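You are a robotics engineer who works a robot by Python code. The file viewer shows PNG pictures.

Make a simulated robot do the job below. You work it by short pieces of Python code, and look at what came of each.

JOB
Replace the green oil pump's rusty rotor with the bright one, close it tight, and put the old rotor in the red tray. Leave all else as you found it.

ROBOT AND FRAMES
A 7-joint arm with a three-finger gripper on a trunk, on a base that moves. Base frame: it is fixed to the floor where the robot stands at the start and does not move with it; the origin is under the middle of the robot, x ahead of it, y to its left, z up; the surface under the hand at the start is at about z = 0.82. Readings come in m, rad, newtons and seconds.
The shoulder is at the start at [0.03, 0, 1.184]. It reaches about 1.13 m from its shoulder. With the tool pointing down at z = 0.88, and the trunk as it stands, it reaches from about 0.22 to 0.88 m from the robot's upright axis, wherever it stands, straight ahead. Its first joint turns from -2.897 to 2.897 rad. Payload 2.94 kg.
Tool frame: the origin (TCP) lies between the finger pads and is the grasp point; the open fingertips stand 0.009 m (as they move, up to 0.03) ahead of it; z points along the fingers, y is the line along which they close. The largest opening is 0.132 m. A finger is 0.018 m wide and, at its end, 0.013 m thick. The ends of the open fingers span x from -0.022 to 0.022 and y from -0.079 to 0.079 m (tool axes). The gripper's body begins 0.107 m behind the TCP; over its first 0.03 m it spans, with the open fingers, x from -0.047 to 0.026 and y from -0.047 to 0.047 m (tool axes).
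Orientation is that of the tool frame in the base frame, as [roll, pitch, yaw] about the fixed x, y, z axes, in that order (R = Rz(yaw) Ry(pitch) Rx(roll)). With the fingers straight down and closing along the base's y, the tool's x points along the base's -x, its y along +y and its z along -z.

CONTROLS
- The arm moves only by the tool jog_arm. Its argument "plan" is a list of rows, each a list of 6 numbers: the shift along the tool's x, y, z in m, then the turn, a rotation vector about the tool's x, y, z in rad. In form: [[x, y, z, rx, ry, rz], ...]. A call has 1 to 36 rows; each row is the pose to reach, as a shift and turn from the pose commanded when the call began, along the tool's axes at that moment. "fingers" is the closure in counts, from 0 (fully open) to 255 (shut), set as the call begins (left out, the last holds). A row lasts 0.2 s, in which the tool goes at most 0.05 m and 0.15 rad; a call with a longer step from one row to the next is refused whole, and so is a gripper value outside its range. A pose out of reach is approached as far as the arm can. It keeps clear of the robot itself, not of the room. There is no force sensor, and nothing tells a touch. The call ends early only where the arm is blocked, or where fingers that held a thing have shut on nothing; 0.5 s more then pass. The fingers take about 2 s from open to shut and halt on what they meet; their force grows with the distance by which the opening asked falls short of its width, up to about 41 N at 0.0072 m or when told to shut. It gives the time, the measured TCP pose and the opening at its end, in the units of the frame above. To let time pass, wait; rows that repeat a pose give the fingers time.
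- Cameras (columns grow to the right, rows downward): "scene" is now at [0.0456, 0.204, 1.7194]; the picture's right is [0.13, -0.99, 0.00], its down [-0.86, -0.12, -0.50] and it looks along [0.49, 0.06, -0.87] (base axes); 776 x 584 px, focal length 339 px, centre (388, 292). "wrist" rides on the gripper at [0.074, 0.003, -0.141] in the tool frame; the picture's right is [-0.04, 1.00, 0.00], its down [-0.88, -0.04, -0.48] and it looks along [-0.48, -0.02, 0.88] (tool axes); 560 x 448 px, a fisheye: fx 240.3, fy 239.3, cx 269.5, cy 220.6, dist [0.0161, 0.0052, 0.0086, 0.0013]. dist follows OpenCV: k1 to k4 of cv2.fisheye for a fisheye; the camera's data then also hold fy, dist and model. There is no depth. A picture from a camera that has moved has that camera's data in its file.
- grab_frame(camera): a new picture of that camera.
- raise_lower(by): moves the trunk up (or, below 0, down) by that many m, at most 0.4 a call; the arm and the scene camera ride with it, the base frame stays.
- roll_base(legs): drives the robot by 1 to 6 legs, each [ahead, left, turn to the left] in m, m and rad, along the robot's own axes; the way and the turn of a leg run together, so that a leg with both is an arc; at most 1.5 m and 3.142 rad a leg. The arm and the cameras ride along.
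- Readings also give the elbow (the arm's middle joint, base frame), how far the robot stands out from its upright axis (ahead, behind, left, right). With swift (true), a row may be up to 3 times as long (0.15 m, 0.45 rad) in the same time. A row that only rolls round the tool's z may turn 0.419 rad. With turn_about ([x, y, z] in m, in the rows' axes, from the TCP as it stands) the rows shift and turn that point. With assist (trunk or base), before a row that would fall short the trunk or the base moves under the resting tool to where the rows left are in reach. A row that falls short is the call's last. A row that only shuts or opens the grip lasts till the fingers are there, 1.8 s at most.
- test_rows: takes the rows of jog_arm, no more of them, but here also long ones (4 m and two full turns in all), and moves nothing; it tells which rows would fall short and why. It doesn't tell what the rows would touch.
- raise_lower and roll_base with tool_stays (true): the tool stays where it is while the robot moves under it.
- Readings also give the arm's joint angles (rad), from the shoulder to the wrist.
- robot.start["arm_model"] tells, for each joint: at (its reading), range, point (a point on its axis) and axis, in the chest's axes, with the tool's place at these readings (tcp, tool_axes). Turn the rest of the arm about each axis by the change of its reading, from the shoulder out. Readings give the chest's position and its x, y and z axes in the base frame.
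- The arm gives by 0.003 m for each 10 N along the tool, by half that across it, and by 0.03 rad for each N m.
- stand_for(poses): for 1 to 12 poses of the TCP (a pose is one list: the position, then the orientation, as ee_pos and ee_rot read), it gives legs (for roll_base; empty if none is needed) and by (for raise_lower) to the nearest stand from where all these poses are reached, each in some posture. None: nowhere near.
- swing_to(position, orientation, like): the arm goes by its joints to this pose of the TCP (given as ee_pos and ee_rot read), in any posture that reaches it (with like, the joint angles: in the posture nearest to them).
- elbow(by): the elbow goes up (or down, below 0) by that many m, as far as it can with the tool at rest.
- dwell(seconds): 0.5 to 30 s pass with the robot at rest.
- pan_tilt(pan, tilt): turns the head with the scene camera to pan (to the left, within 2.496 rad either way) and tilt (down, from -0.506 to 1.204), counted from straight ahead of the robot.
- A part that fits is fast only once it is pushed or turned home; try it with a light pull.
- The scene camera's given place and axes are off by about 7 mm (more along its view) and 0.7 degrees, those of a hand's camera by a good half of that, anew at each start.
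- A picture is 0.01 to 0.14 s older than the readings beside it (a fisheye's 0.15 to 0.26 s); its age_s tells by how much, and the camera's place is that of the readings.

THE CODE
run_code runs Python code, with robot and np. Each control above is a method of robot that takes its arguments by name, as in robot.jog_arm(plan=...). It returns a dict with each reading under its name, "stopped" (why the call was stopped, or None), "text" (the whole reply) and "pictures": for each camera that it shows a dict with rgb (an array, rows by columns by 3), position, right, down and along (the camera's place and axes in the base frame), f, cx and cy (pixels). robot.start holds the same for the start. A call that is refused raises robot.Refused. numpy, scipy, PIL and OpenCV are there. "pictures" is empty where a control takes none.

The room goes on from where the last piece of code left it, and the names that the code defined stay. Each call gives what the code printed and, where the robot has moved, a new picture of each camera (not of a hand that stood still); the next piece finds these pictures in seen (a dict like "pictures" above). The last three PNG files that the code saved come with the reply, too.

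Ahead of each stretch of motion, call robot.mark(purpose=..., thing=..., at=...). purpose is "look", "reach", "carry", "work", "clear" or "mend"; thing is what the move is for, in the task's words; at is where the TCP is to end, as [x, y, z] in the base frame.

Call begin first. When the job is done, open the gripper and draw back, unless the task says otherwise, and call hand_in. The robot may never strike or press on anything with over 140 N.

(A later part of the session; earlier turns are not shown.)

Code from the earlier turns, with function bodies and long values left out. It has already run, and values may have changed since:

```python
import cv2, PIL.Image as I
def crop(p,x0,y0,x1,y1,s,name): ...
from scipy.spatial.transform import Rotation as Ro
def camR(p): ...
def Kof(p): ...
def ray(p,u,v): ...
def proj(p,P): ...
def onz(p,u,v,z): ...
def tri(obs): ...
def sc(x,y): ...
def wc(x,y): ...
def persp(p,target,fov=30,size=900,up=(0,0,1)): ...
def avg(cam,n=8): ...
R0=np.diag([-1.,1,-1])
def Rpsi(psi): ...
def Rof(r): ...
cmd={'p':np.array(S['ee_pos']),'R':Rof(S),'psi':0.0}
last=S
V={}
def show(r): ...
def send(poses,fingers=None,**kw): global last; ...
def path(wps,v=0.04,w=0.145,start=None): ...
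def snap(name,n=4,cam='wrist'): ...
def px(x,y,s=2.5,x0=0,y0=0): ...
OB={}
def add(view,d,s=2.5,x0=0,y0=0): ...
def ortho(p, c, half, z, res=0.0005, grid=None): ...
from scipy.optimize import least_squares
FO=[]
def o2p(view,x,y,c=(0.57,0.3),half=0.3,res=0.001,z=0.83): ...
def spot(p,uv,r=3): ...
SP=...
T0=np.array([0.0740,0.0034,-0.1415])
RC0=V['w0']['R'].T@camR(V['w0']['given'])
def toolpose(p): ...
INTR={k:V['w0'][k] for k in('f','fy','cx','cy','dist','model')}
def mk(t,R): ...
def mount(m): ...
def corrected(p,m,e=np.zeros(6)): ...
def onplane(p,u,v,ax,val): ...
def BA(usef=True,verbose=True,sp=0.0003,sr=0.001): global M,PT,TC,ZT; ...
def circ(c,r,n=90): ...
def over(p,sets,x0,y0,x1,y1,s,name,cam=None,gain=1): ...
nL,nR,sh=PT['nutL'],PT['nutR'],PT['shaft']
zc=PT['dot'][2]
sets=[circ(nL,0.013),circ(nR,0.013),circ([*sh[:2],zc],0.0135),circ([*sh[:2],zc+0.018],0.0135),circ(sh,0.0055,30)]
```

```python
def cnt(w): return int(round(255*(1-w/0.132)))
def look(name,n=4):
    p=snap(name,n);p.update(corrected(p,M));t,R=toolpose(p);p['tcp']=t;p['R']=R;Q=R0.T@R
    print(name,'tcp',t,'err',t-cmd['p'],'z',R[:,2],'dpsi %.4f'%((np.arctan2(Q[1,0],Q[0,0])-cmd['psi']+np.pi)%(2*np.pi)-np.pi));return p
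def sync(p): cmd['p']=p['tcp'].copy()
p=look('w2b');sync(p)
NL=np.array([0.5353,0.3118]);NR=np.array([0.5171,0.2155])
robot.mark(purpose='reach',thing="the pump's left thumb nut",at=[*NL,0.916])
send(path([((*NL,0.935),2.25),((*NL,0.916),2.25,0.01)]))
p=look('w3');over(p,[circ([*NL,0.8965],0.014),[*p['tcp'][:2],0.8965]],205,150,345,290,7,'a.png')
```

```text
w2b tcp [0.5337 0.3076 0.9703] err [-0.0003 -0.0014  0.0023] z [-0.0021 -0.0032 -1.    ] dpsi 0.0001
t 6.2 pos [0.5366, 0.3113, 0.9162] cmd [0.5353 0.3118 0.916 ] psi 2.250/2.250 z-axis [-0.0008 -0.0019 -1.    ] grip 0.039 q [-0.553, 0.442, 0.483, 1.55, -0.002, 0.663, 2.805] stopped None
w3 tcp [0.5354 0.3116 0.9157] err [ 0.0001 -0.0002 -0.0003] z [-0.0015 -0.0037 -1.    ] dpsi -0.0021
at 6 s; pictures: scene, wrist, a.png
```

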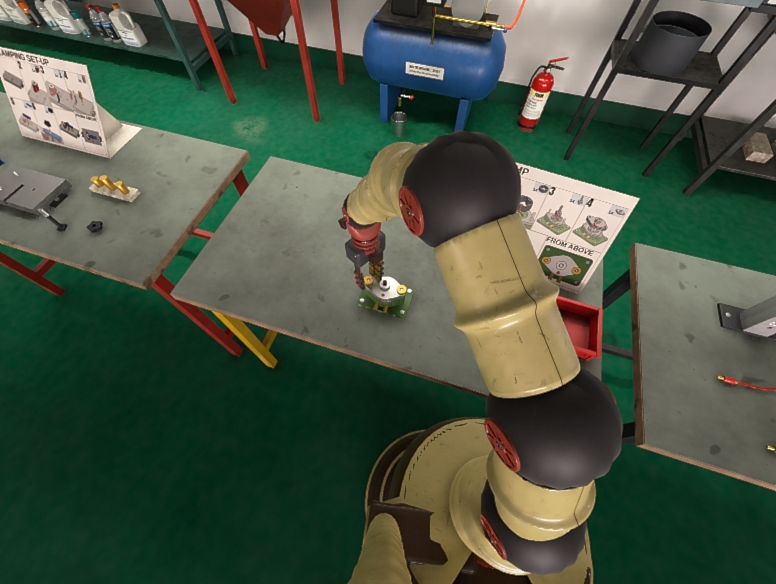

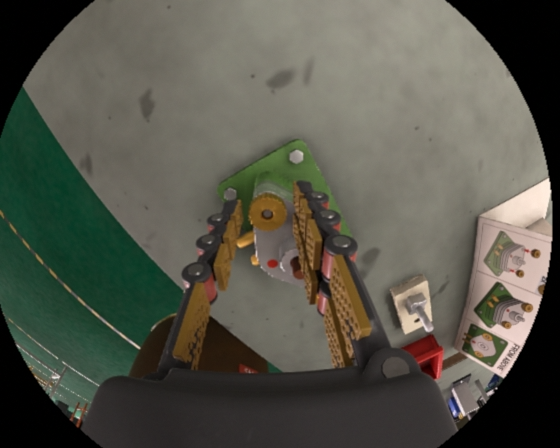

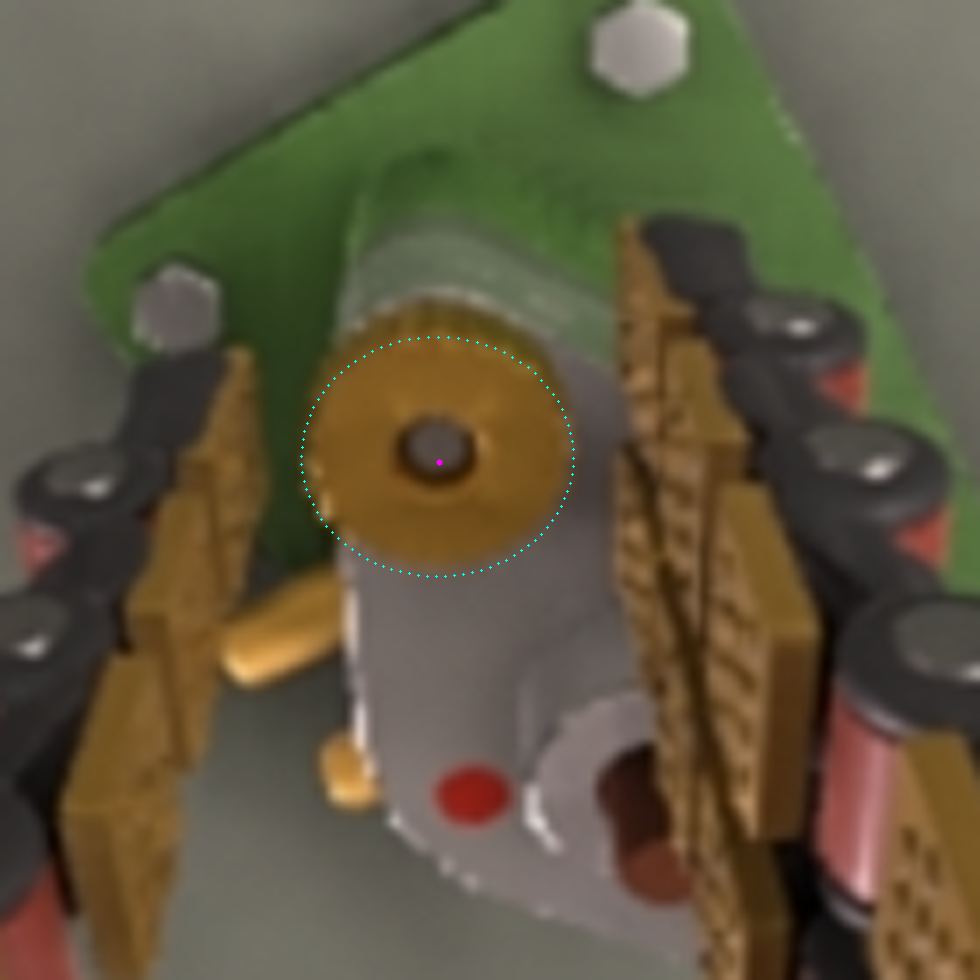

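```python
add('w3',{'nutL':(438,451),'dot':(473,796),'shaft':(656,869),'boltNL':(177,309),'boltFL':(641,50)},7,205,150)
def autospots(view,thr=4):
    p=V[view];n=0
    for k in PT:
        if k.startswith('sp'):
            uv=proj(p,PT[k])
            if 8<uv[0]<550 and 8<uv[1]<360:
                c=p['rgb'][int(uv[1])-5:int(uv[1])+6,int(uv[0])-5:int(uv[0])+6].reshape(-1,3).astype(float)
                if c.std(0).max()>9 or np.ptp(c.mean(0))>25 or c.mean()<70: continue
                q,s=spot(p,uv,2)
                if s>thr and np.hypot(*(q-uv))<2.2: OB[k][view]=q;n+=1
    print(view,'spots',n)
autospots('w3')
robot.mark(purpose='work',thing="unscrew the pump's left thumb nut",at=[*NL,0.918])
here=lambda:[(cmd['p'].copy(),cmd['psi'])]
send(here(),fingers=225)
p=look('w4')
send(path([((*NL,0.916),2.15),((*NL,0.916),1.95),((*NL,0.916),0.2)],w=0.36))
p=look('w5')
over(V['w4'],[circ([*NL,0.8955],0.0137)],205,150,345,290,7,'a.png')
over(p,[circ([*NL,0.8955],0.0137),[PT[k] for k in('boltNL','boltFL','dot','shaft','nutR')]],135,140,345,300,6,'b.png')
```

```text
w3 spots 6
t 7.3 pos [0.5363, 0.3115, 0.9163] cmd [0.5353 0.3118 0.916 ] psi 2.252/2.250 z-axis [-0.003  -0.0027 -1.    ] grip 0.0266 q [-0.552, 0.443, 0.482, 1.548, 0.0, 0.667, 2.803] stopped None
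w4 tcp [0.5353 0.3112 0.9162] err [ 0.     -0.0006  0.0002] z [-0.0009 -0.0034 -1.    ] dpsi 0.0001
t 9.1 pos [0.5374, 0.3123, 0.9171] cmd [0.5353 0.3118 0.916 ] psi 0.200/0.200 z-axis [ 0.0058 -0.0016 -1.    ] grip 0.0266 q [-0.552, 0.438, 0.492, 1.543, -0.003, 0.661, 0.754] stopped None
w5 tcp [0.537  0.311  0.9166] err [ 0.0017 -0.0008  0.0006] z [ 0.005   0.0009 -1.    ] dpsi -0.0021
at 9 s; pictures: scene, wrist, a.png, b.png
```

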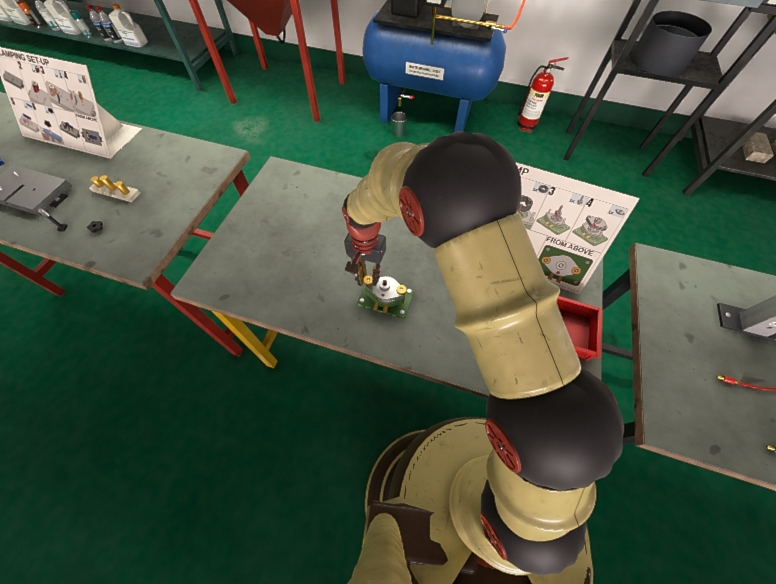

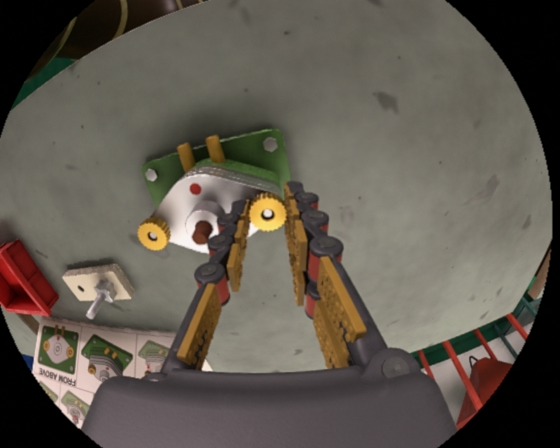

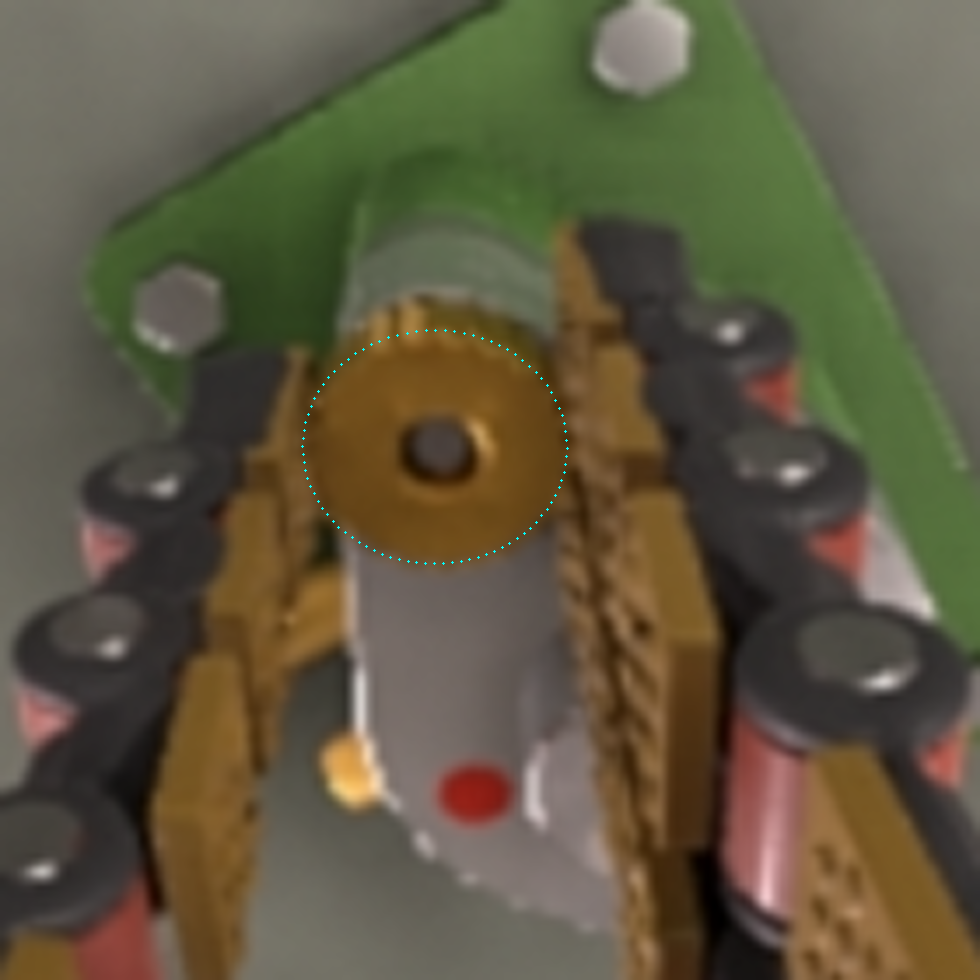

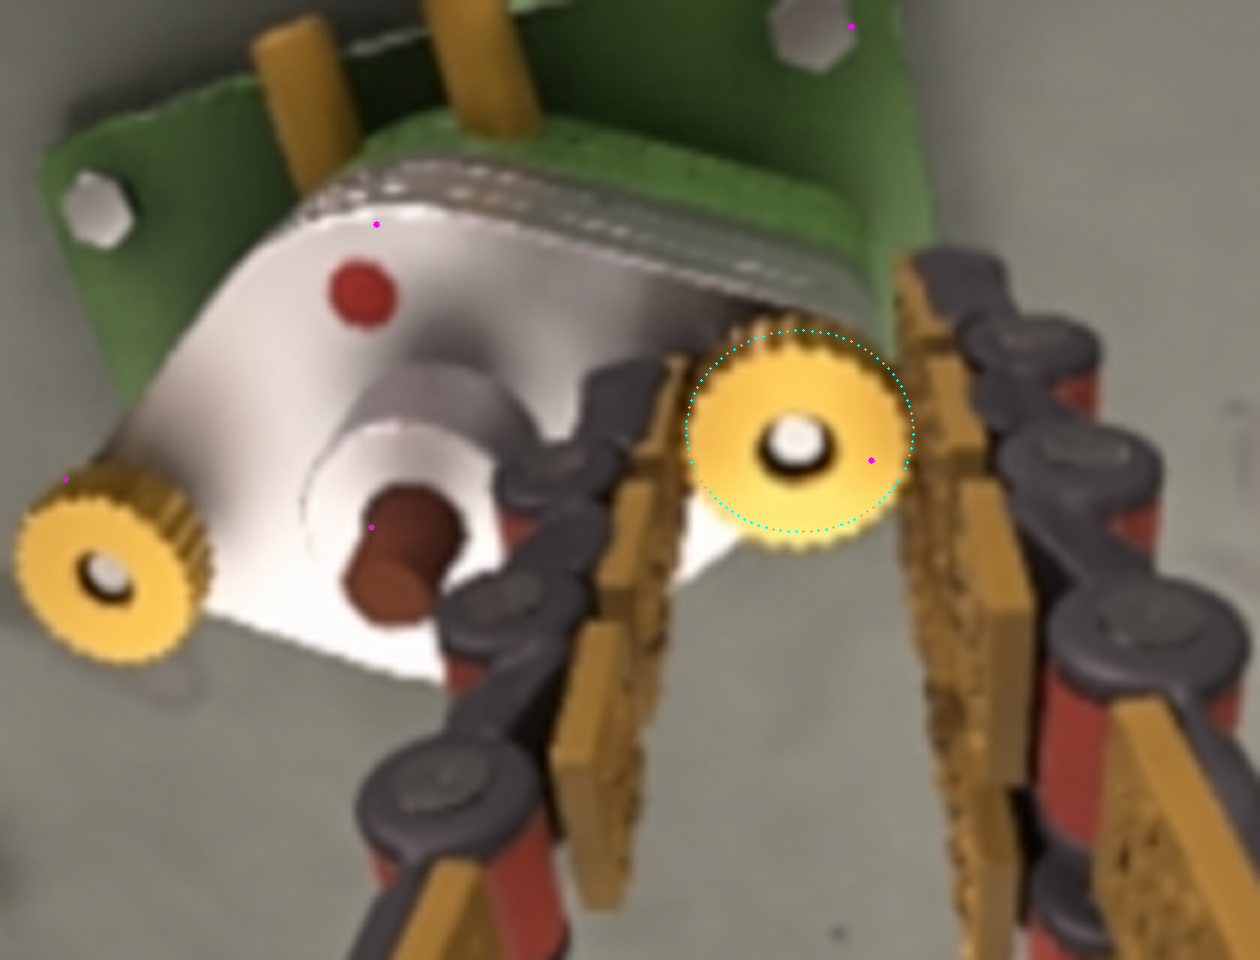

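```python
autospots('w4');autospots('w5')
add('w4',{'nutL':(440,450),'dot':(475,794),'boltNL':(178,308),'boltFL':(642,48)},7,205,150)
BA()
p=V['w5']
for k,uv in {'dot':(363,294),'shaft':(390,592),'nutR':(107,575),'boltNL':(812,28),'nutL':(797,441)}.items():
    print(k,onz(p,*px(*uv,6,135,140),PT[k][2]),PT[k])
snap('s5',cam='scene')
I.fromarray(np.hstack([over(V[k],[],345,255,425,330,9,None) for k in('s2','s5')])).save('a.png')
I.fromarray(np.hstack([ortho(V[k],(0.55,0.27),0.2,0.818,0.0006) for k in ['w0','w5']])).save('b.png')
crop(V['s5'],505,155,645,295,7,'c.png')
```

```text
w4 spots 6
w5 spots 0
cost 35.91985501384809 204 mount [ 0.0069  0.0012  0.007  -0.0029 -0.0107 -0.0004] sd [0.0005 0.0003 0.0008 0.001  0.0015 0.0014] fing [ 0.0087 -0.0218 -0.0486 -0.0683  0.0662  0.817   0.0683  0.9799] table 0.816972719481308 0.0009508554923247382
w0 [-0.0002 -0.0001  0.     -0.0003  0.0001 -0.0002] maxres 0.42
w1 [ 0.0004  0.0001 -0.0005 -0.     -0.0008  0.0005] maxres 0.38
w2 [-0.0001  0.      0.     -0.0001  0.0003 -0.0001] maxres 0.34
w3 [ 0.0001 -0.0002  0.0004  0.     -0.0001 -0.0005] maxres 0.46
w4 [-0.0002  0.0003  0.      0.0002  0.0004  0.0002] maxres 0.13
nutR [0.5171 0.2152 0.8955] [0.0005 0.0005 0.0012]
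nutL [0.5355 0.3118 0.8951] [0.0002 0.0003 0.0008]
dot [0.5002 0.2653 0.8805] [0.0003 0.0003 0.0008]
shaft [0.5257 0.2641 0.9131] [0.0003 0.0004 0.0008]
boltNL [0.5008 0.3287 0.8316] [0.0003 0.0003 0.001 ]
boltFL [0.5739 0.315  0.8334] [0.0003 0.0004 0.0015]
hole [ 0.5713 -0.0389  0.8352] [0.0007 0.0016 0.0015]
dot [0.5089 0.2601 0.8805] [0.5002 0.2653 0.8805]
shaft [0.5349 0.2625 0.9131] [0.5257 0.2641 0.9131]
nutR [0.5327 0.2139 0.8955] [0.5171 0.2152 0.8955]
boltNL [0.4999 0.3226 0.8316] [0.5008 0.3287 0.8316]
nutL [0.5363 0.3113 0.8951] [0.5355 0.3118 0.8951]
at 9 s; pictures: a.png, b.png, c.png
```

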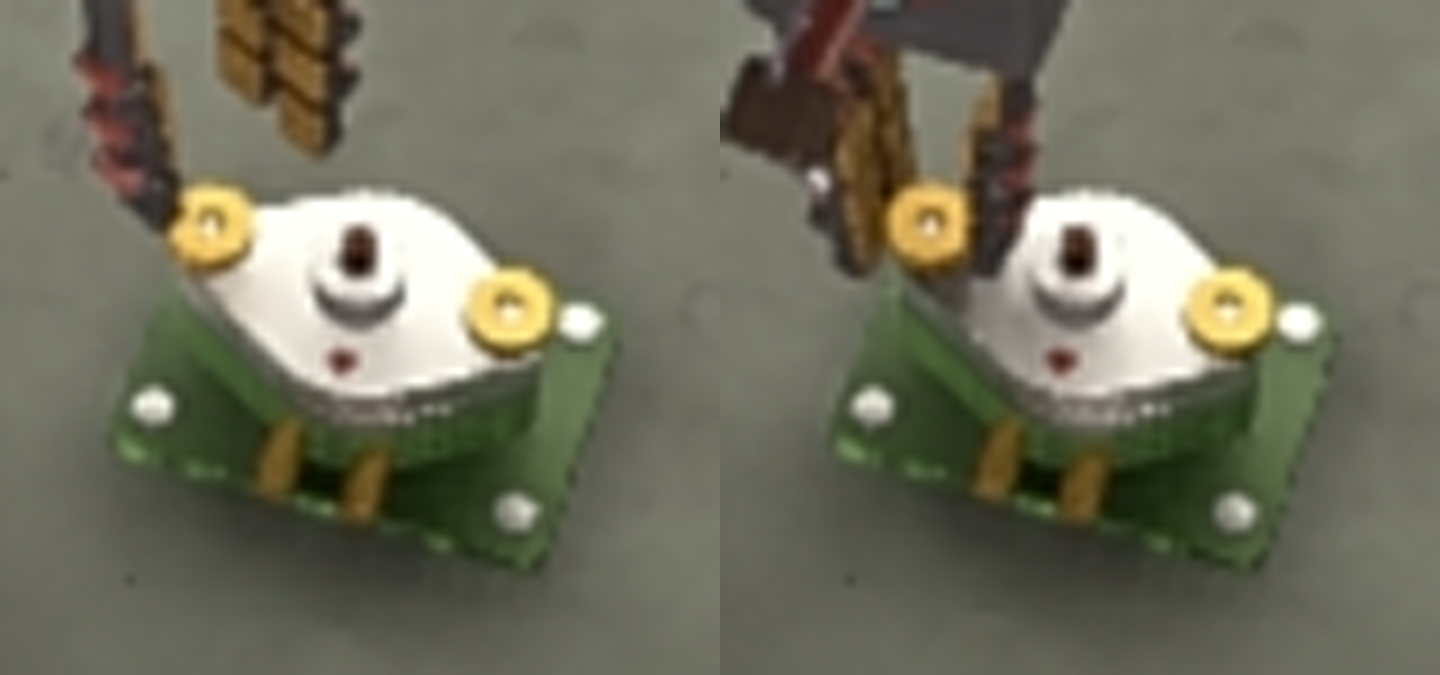

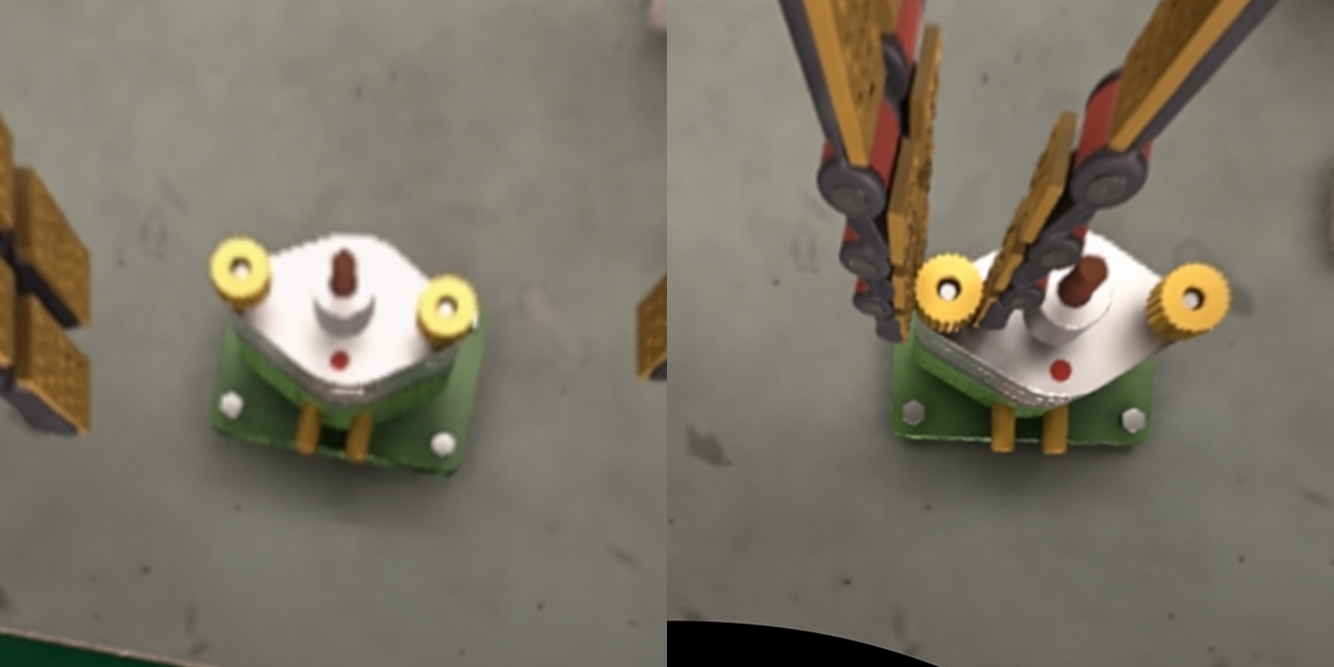

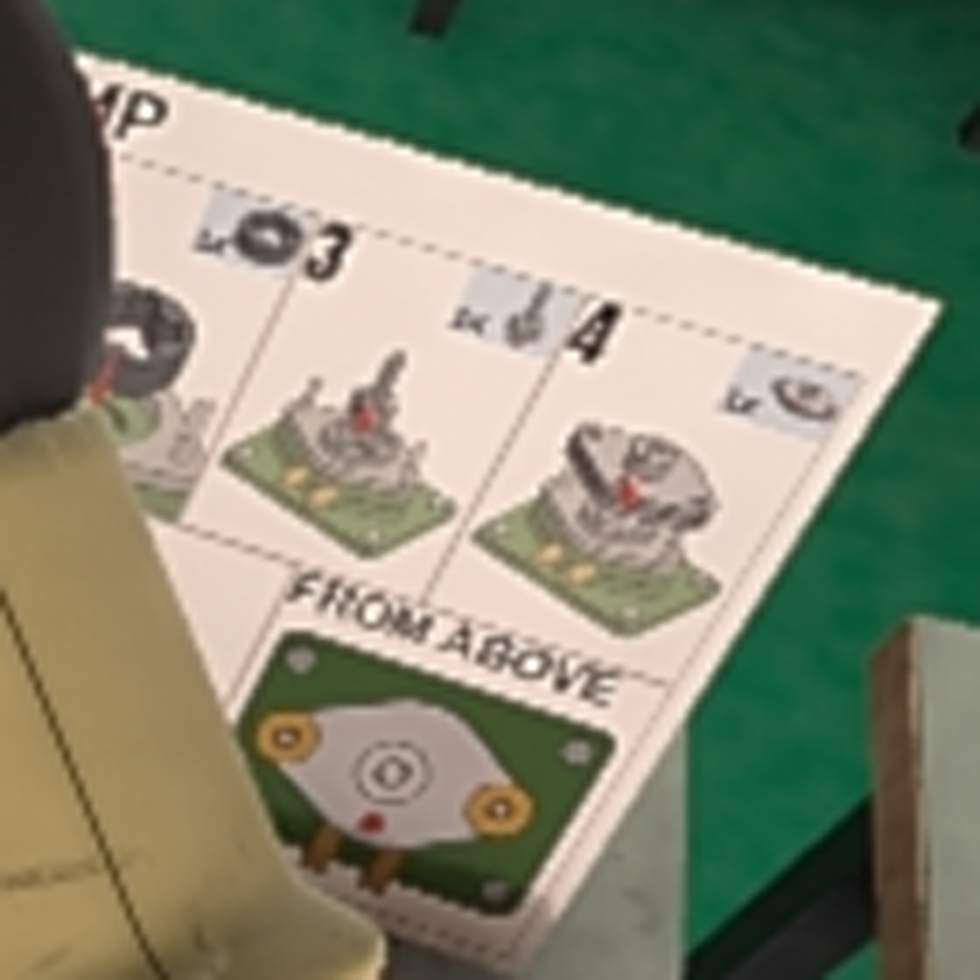

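```python
import time
print([ (k,V[k]['age_s']) for k in V])
p=look('w5b',2)
print(np.abs(p['rgb'].astype(int)-V['w5']['rgb']).mean(),p['age_s'])
time.sleep(0.6)
p=look('w5c',2)
print(np.abs(p['rgb'].astype(int)-V['w5']['rgb']).mean(),p['age_s'])
I.fromarray(np.hstack([ortho(V[k],(0.55,0.27),0.2,0.818,0.0007) for k in ['w5','w5b','w5c']])).save('b.png')
```

```text
[('w0', 0.239), ('s0', 0.042), ('w1', 0.218), ('w2', 0.224), ('s2', 0.028), ('w2b', 0.224), ('w3', 0.223), ('w4', 0.237), ('w5', 0.234), ('s5', 0.038)]
w5b tcp [0.537  0.311  0.9166] err [ 0.0017 -0.0008  0.0006] z [ 0.005   0.0009 -1.    ] dpsi -0.0021
6.092321694302721 0.234
w5c tcp [0.537  0.311  0.9166] err [ 0.0017 -0.0008  0.0006] z [ 0.005   0.0009 -1.    ] dpsi -0.0021
5.96352306547619 0.234
at 9 s; pictures: b.png
```

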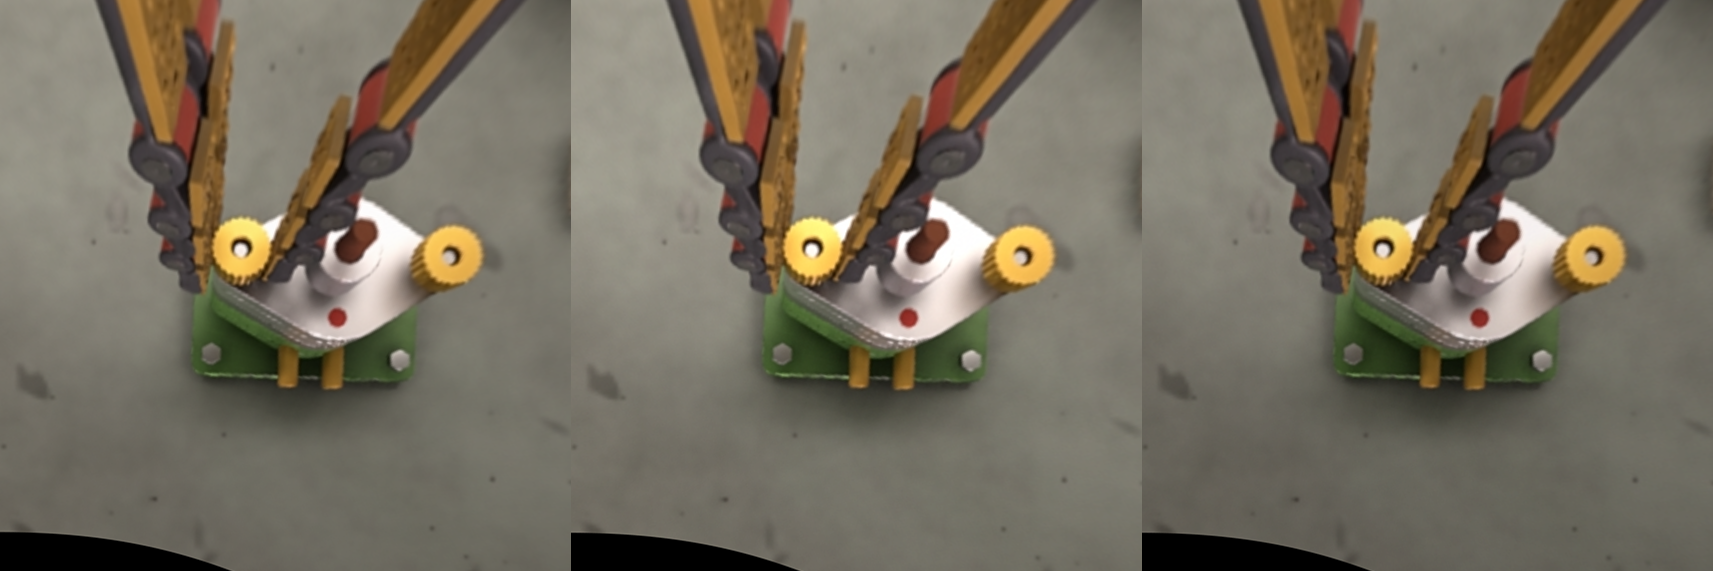

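```python
def roll(psi,z=None,xy=None,w=0.38,ease=True):
    p0,s0_=cmd['p'].copy(),cmd['psi'];p1=p0.copy()
    if z is not None:p1[2]=z
    if xy is not None:p1[:2]=xy
    D=abs(psi-s0_);tail=[0.16,0.02] if ease and D>0.3 else []
    n=int(np.ceil((D-sum(tail))/w));st=np.cumsum([(D-sum(tail))/n]*n+tail)/D
    return [(p0+(p1-p0)*f,s0_+(psi-s0_)*f) for f in st]
send(roll(-1.95,0.9187))
p=look('w6');autospots('w6')
over(p,[circ([*NL,0.8955],0.0137),[PT[k] for k in('boltNL','boltFL','dot','shaft','nutR','nutL')]],205,120,385,280,7,'b.png')
```

```text
t 11.0 pos [0.5353, 0.313, 0.9176] cmd [0.5353 0.3118 0.9187] psi -1.951/-1.950 z-axis [-0.0026  0.0022 -1.    ] grip 0.0266 q [-0.552, 0.431, 0.501, 1.536, 0.007, 0.667, -1.403] stopped None
w6 tcp [0.5351 0.314  0.9161] err [-0.0002  0.0022 -0.0026] z [-0.0012  0.0043 -1.    ] dpsi 0.0014
w6 spots 1
at 11 s; pictures: scene, wrist, b.png
```

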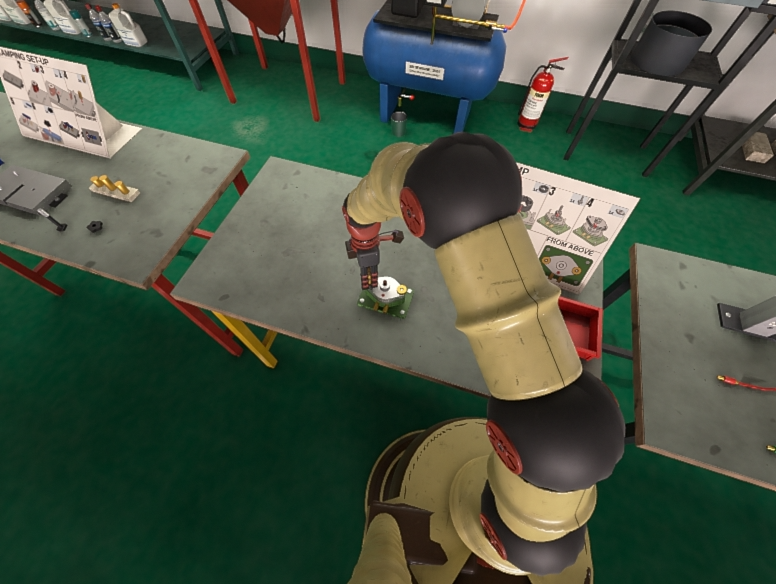

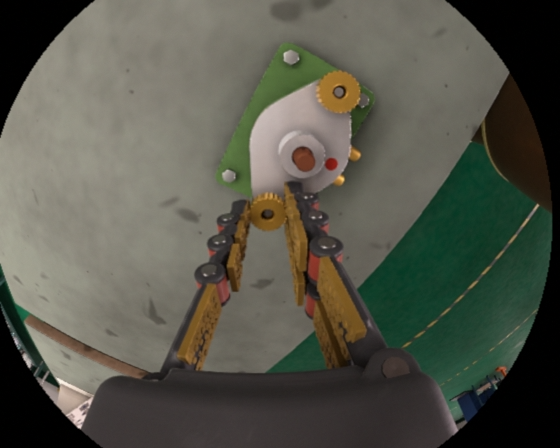

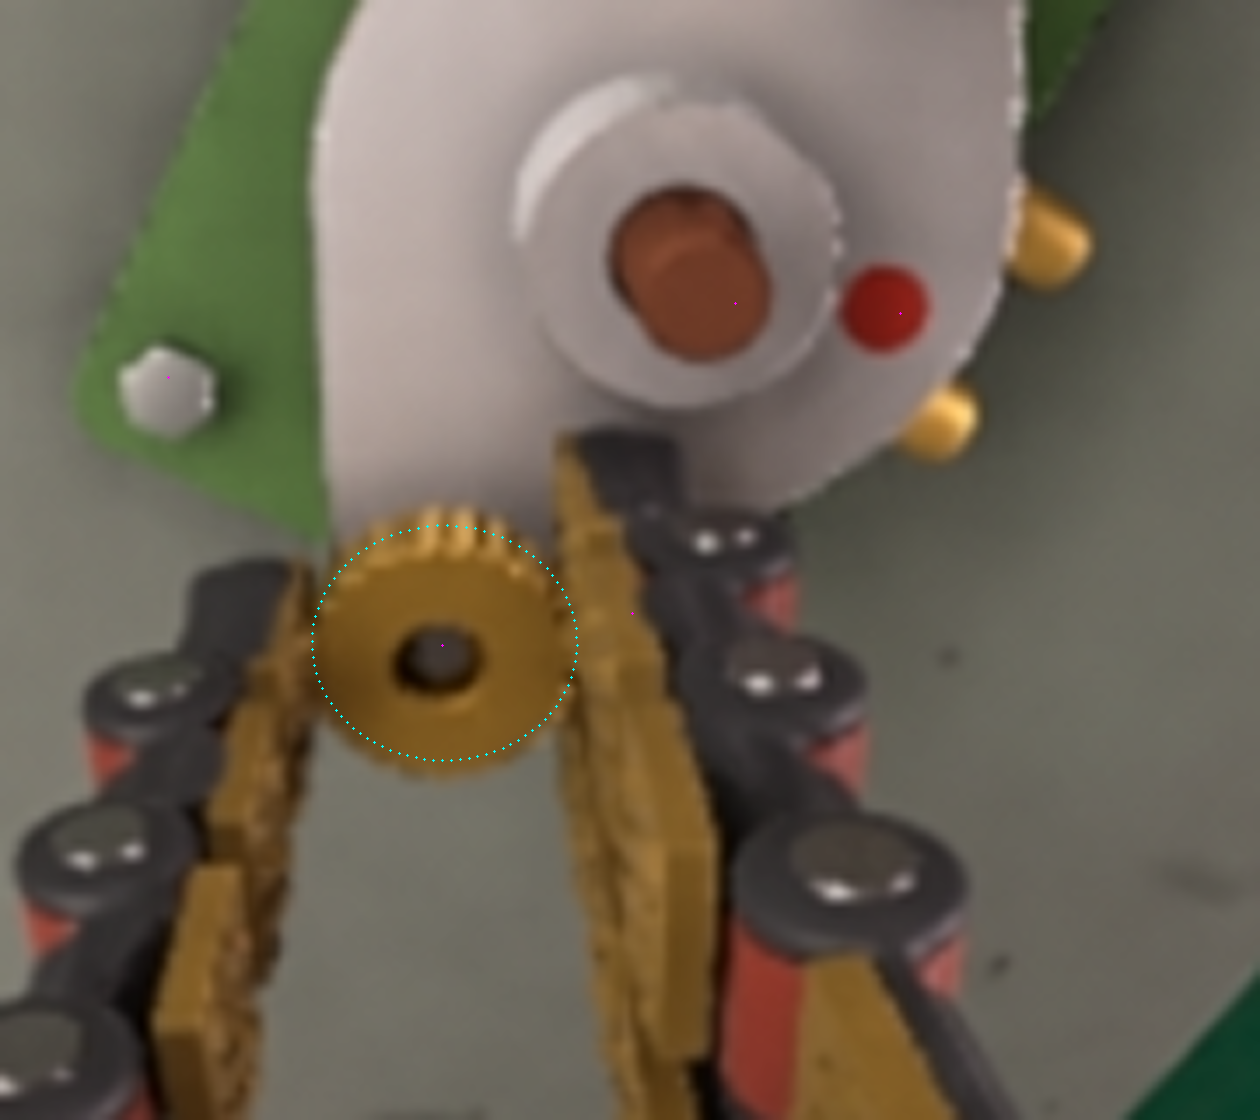

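```python
NL=np.array([0.5359,0.3121])
send([(cmd['p'].copy(),cmd['psi'])],fingers=cnt(0.0345))
send(roll(2.3,0.917,NL,w=0.41))
send(here(),fingers=222)
p=look('w7');autospots('w7')
send(roll(-2.0,0.920,w=0.41))
p=look('w8')
over(V['w7'],[circ([*NL,0.8955],0.0137),[PT[k] for k in('boltNL','boltFL','dot','shaft','nutL')]],205,150,345,290,7,'a.png')
I.fromarray(np.hstack([over(V[k],[],243,185,293,240,7,None,gain=1.3) for k in('w4','w6','w7','w8')])).save('b.png')
```

```text
t 11.7 pos [0.5353, 0.3125, 0.9176] cmd [0.5353 0.3118 0.9187] psi -1.951/-1.950 z-axis [-0.0044  0.0015 -1.    ] grip 0.0346 q [-0.552, 0.433, 0.499, 1.534, 0.005, 0.668, -1.403] stopped None
t 14.6 pos [0.5363, 0.3123, 0.9169] cmd [0.5359 0.3121 0.917 ] psi 2.303/2.300 z-axis [ 0.0046  0.0012 -1.    ] grip 0.0346 q [-0.553, 0.422, 0.518, 1.527, -0.003, 0.663, 2.857] stopped None
t 15.5 pos [0.5359, 0.3138, 0.9165] cmd [0.5359 0.3121 0.917 ] psi 2.302/2.300 z-axis [ 0.0033 -0.0002 -1.    ] grip 0.027 q [-0.553, 0.424, 0.517, 1.525, -0.003, 0.667, 2.859] stopped None
w7 tcp [0.5369 0.3139 0.9165] err [ 0.001   0.0018 -0.0005] z [ 0.002   0.0002 -1.    ] dpsi 0.0014
w7 spots 7
t 18.4 pos [0.5362, 0.3112, 0.9175] cmd [0.5359 0.3121 0.92  ] psi -2.002/-2.000 z-axis [ 0.0013 -0.0038 -1.    ] grip 0.027 q [-0.553, 0.417, 0.531, 1.515, -0.003, 0.677, -1.445] stopped None
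w8 tcp [0.5364 0.312  0.9185] err [ 0.0005 -0.0001 -0.0015] z [-0.0009 -0.0034 -1.    ] dpsi -0.0049
at 18 s; pictures: scene, wrist, a.png, b.png
```

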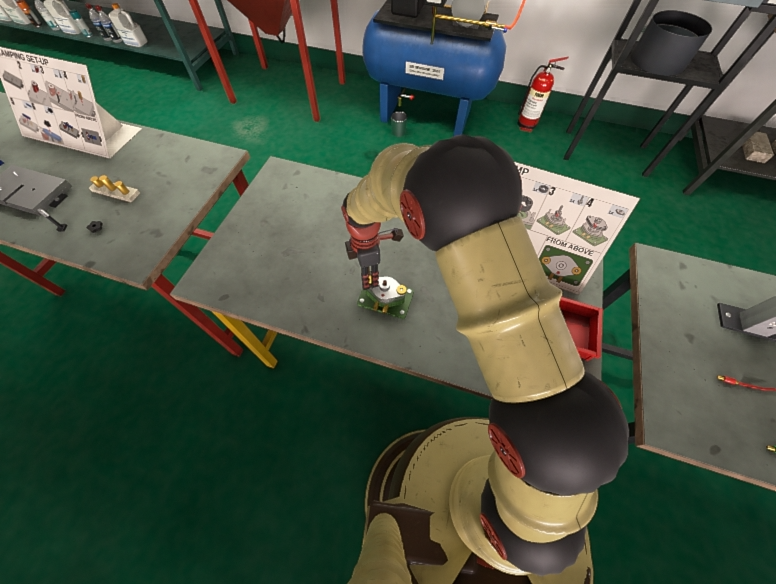

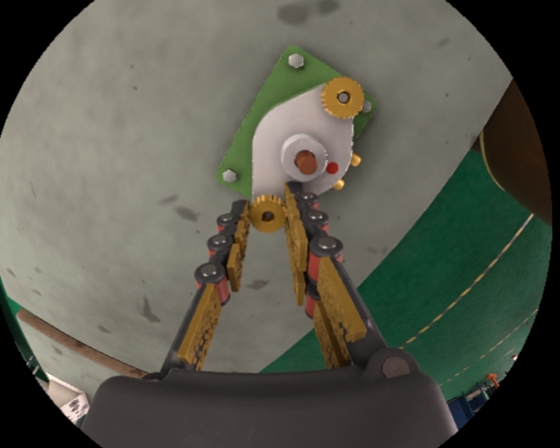

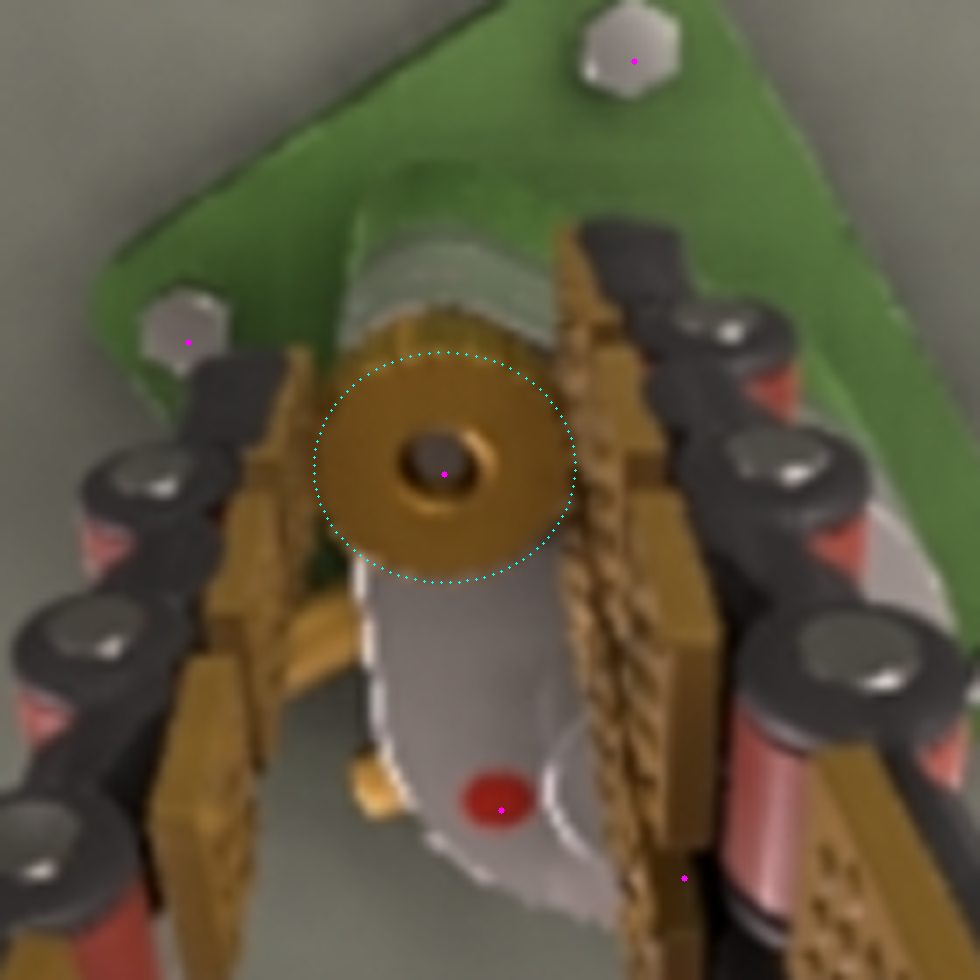

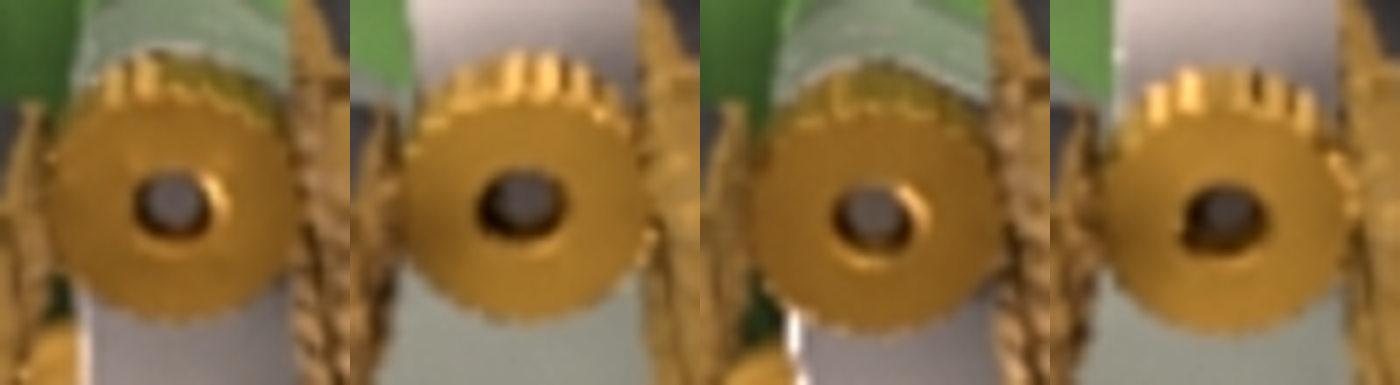

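```python
send(path([((*NL,0.9235),-2.0,0.002)]))
p=look('w9')
I.fromarray(np.hstack([over(V[k],[],243,185,293,240,7,None,gain=1.3) for k in('w6','w8','w9')])).save('b.png')
```

```text
t 18.9 pos [0.5362, 0.3112, 0.9175] cmd [0.5359 0.3121 0.9235] psi -2.004/-2.000 z-axis [ 0.0002 -0.0043 -1.    ] grip 0.027 q [-0.553, 0.429, 0.503, 1.534, -0.005, 0.672, -1.447] stopped None
w9 tcp [0.5364 0.312  0.9185] err [ 0.0005 -0.0001 -0.005 ] z [-0.0012 -0.0039 -1.    ] dpsi -0.0058
at 19 s; pictures: scene, wrist, b.png
```

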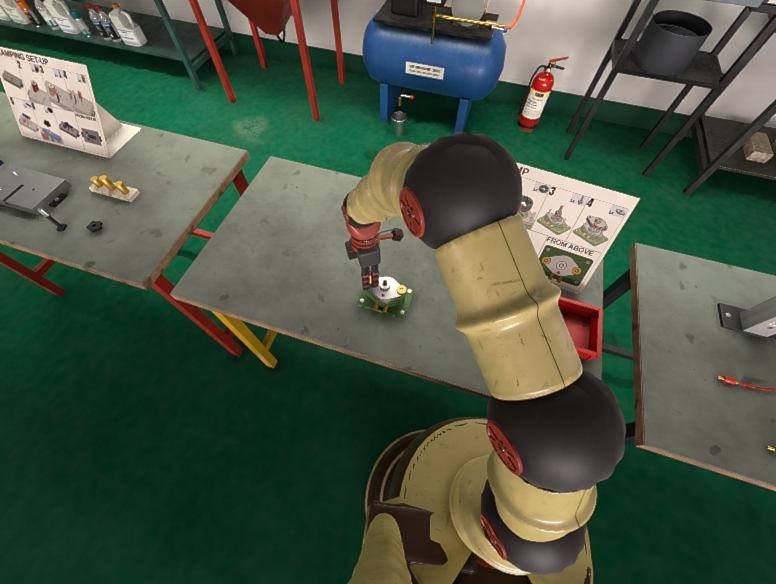

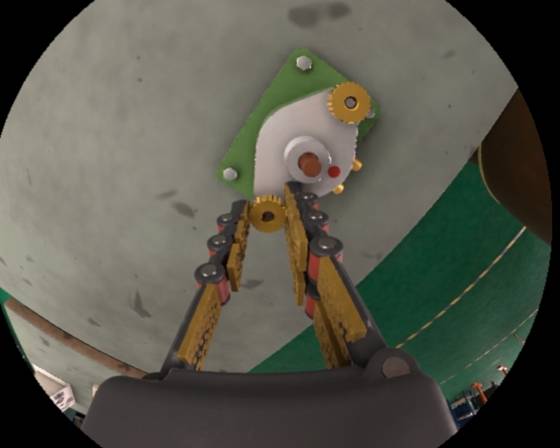

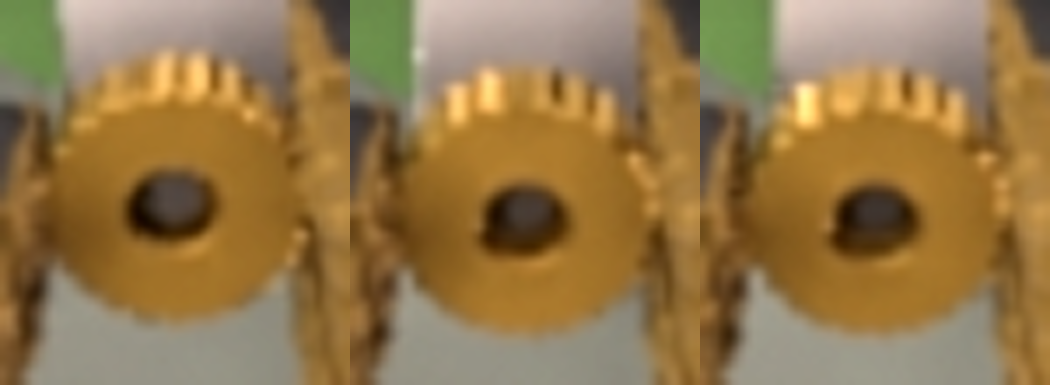

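```python
def stroke(N,z0,z1,a,b,op=0.0345,w=0.41):
    send([(np.array([*N,z0]),cmd['psi'])]*1,fingers=cnt(op))
    if last['grip_width']<op-0.002: send(here(),fingers=cnt(op))
    send(roll(a,z0,N,w=0.41))
    send(here(),fingers=222)
    send(roll(b,z1,w=w))
stroke(NL,0.9185,0.9225,2.3,-2.0)
p=look('w10')
I.fromarray(np.hstack([over(V[k],[],243,185,293,240,7,None,gain=1.3) for k in('w6','w9','w10')])).save('b.png')
```

```text
t 20.2 pos [0.5354, 0.3123, 0.9174] cmd [0.5359 0.3121 0.9185] psi -2.000/-2.000 z-axis [-0.0024 -0.0033 -1.    ] grip 0.0343 q [-0.553, 0.431, 0.503, 1.532, 0.0, 0.672, -1.447] stopped None
t 23.2 pos [0.5358, 0.3125, 0.9175] cmd [0.5359 0.3121 0.9185] psi 2.305/2.300 z-axis [ 0.0046  0.0012 -1.    ] grip 0.0343 q [-0.553, 0.419, 0.522, 1.524, -0.003, 0.667, 2.862] stopped None
t 24.3 pos [0.5359, 0.314, 0.9187] cmd [0.5359 0.3121 0.9185] psi 2.303/2.300 z-axis [ 0.0039  0.0005 -1.    ] grip 0.0267 q [-0.555, 0.421, 0.52, 1.522, -0.003, 0.668, 2.861] stopped None
t 27.3 pos [0.5366, 0.3117, 0.9185] cmd [0.5359 0.3121 0.9225] psi -1.998/-2.000 z-axis [-0.0029 -0.0024 -1.    ] grip 0.0267 q [-0.552, 0.428, 0.501, 1.536, -0.002, 0.674, -1.443] stopped None
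w10 tcp [0.5369 0.312  0.9184] err [ 0.001  -0.0001 -0.0041] z [-0.001  -0.0026 -1.    ] dpsi 0.0024
at 27 s; pictures: scene, wrist, b.png
```

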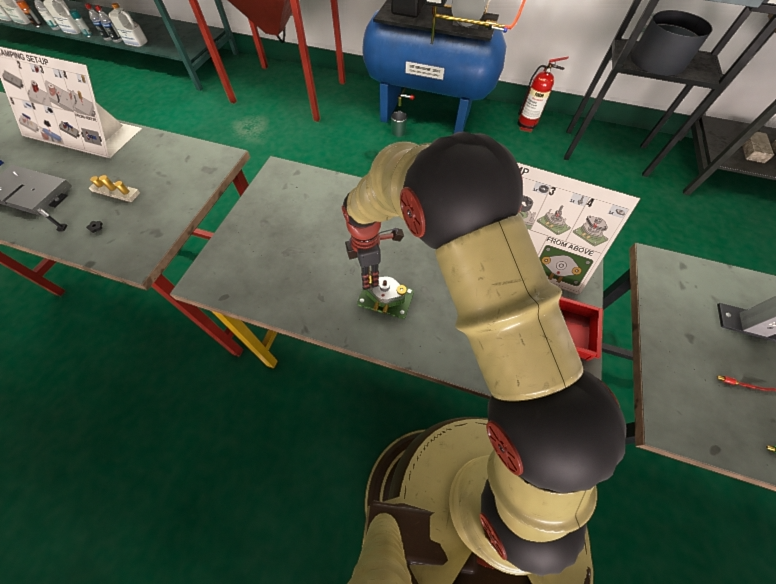

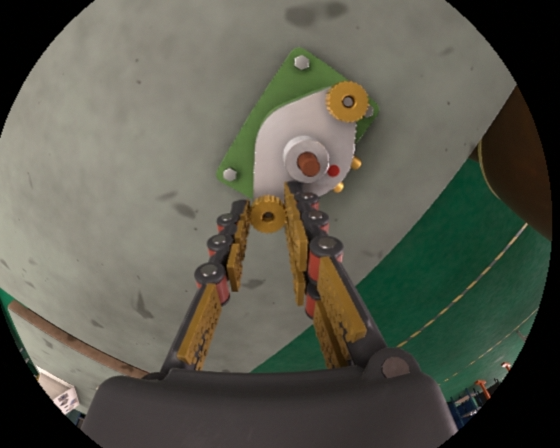

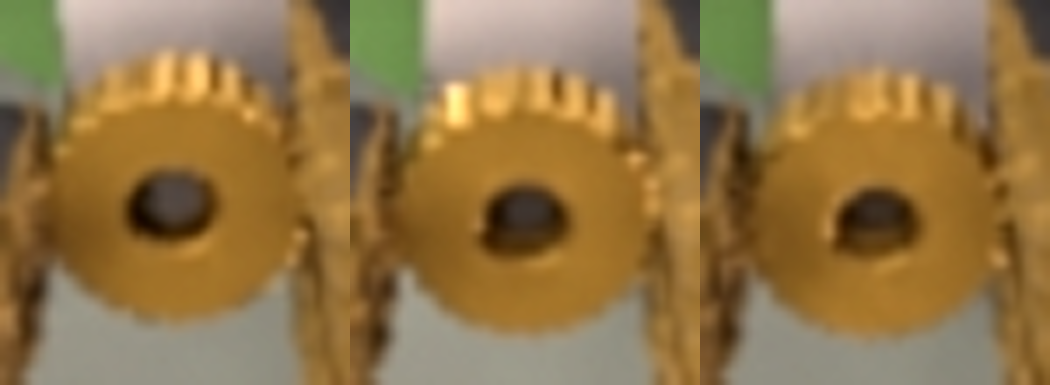

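```python
z0=0.919
for i in range(2):
    stroke(NL,z0,z0+0.0045,2.33,-2.02)
    p=look('w11_%d'%i)
    e=(p['tcp'][2]+last['ee_pos'][2])/2-cmd['p'][2];print('lag',e)
    if e>-0.002: break
    z0+=0.0007
I.fromarray(np.hstack([over(V[k],[],243,185,293,240,7,None,gain=1.3) for k in V if k.startswith(('w10','w11'))])).save('b.png')
```

```text
t 28.7 pos [0.5362, 0.3133, 0.9189] cmd [0.5359 0.3121 0.919 ] psi -1.998/-2.000 z-axis [-0.0029 -0.0024 -1.    ] grip 0.0348 q [-0.553, 0.431, 0.501, 1.531, -0.002, 0.675, -1.442] stopped None
t 31.7 pos [0.5353, 0.3124, 0.9168] cmd [0.5359 0.3121 0.919 ] psi 2.336/2.330 z-axis [-0.0025 -0.0018 -1.    ] grip 0.0348 q [-0.553, 0.422, 0.518, 1.522, -0.003, 0.675, 2.892] stopped None
t 32.6 pos [0.5354, 0.3125, 0.9169] cmd [0.5359 0.3121 0.919 ] psi 2.336/2.330 z-axis [-0.0046 -0.0025 -1.    ] grip 0.0267 q [-0.553, 0.424, 0.518, 1.52, -0.002, 0.679, 2.889] stopped None
t 35.7 pos [0.536, 0.3136, 0.9187] cmd [0.5359 0.3121 0.9235] psi -2.026/-2.020 z-axis [ 0.0019  0.002  -1.    ] grip 0.0263 q [-0.552, 0.405, 0.532, 1.524, 0.003, 0.668, -1.478] stopped None
w11_0 tcp [0.5358 0.3137 0.9185] err [-0.0001  0.0016 -0.005 ] z [ 0.0017  0.0028 -1.    ] dpsi -0.0080
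lag -0.00488056173593332
t 36.6 pos [0.5361, 0.311, 0.919] cmd [0.5359 0.3121 0.9197] psi -2.020/-2.020 z-axis [ 0.0006  0.0025 -1.    ] grip 0.0343 q [-0.552, 0.412, 0.532, 1.518, 0.002, 0.672, -1.471] stopped None
t 39.5 pos [0.5333, 0.313, 0.9191] cmd [0.5359 0.3121 0.9197] psi 2.331/2.330 z-axis [-0.0018 -0.001  -1.    ] grip 0.0343 q [-0.553, 0.405, 0.543, 1.51, 0.002, 0.681, 2.882] stopped None
t 40.7 pos [0.5336, 0.3127, 0.9192] cmd [0.5359 0.3121 0.9197] psi 2.331/2.330 z-axis [-0.0046 -0.0011 -1.    ] grip 0.0266 q [-0.552, 0.407, 0.543, 1.508, 0.002, 0.682, 2.882] stopped None
t 43.6 pos [0.5355, 0.3144, 0.9211] cmd [0.5359 0.3121 0.9242] psi -2.021/-2.020 z-axis [ 0.002   0.0065 -1.    ] grip 0.0266 q [-0.552, 0.394, 0.552, 1.508, 0.009, 0.675, -1.477] stopped None
w11_1 tcp [0.5347 0.3136 0.921 ] err [-0.0012  0.0015 -0.0032] z [ 0.002   0.0062 -1.    ] dpsi -0.0057
lag -0.0031670192339503522
at 44 s; pictures: scene, wrist, b.png
```

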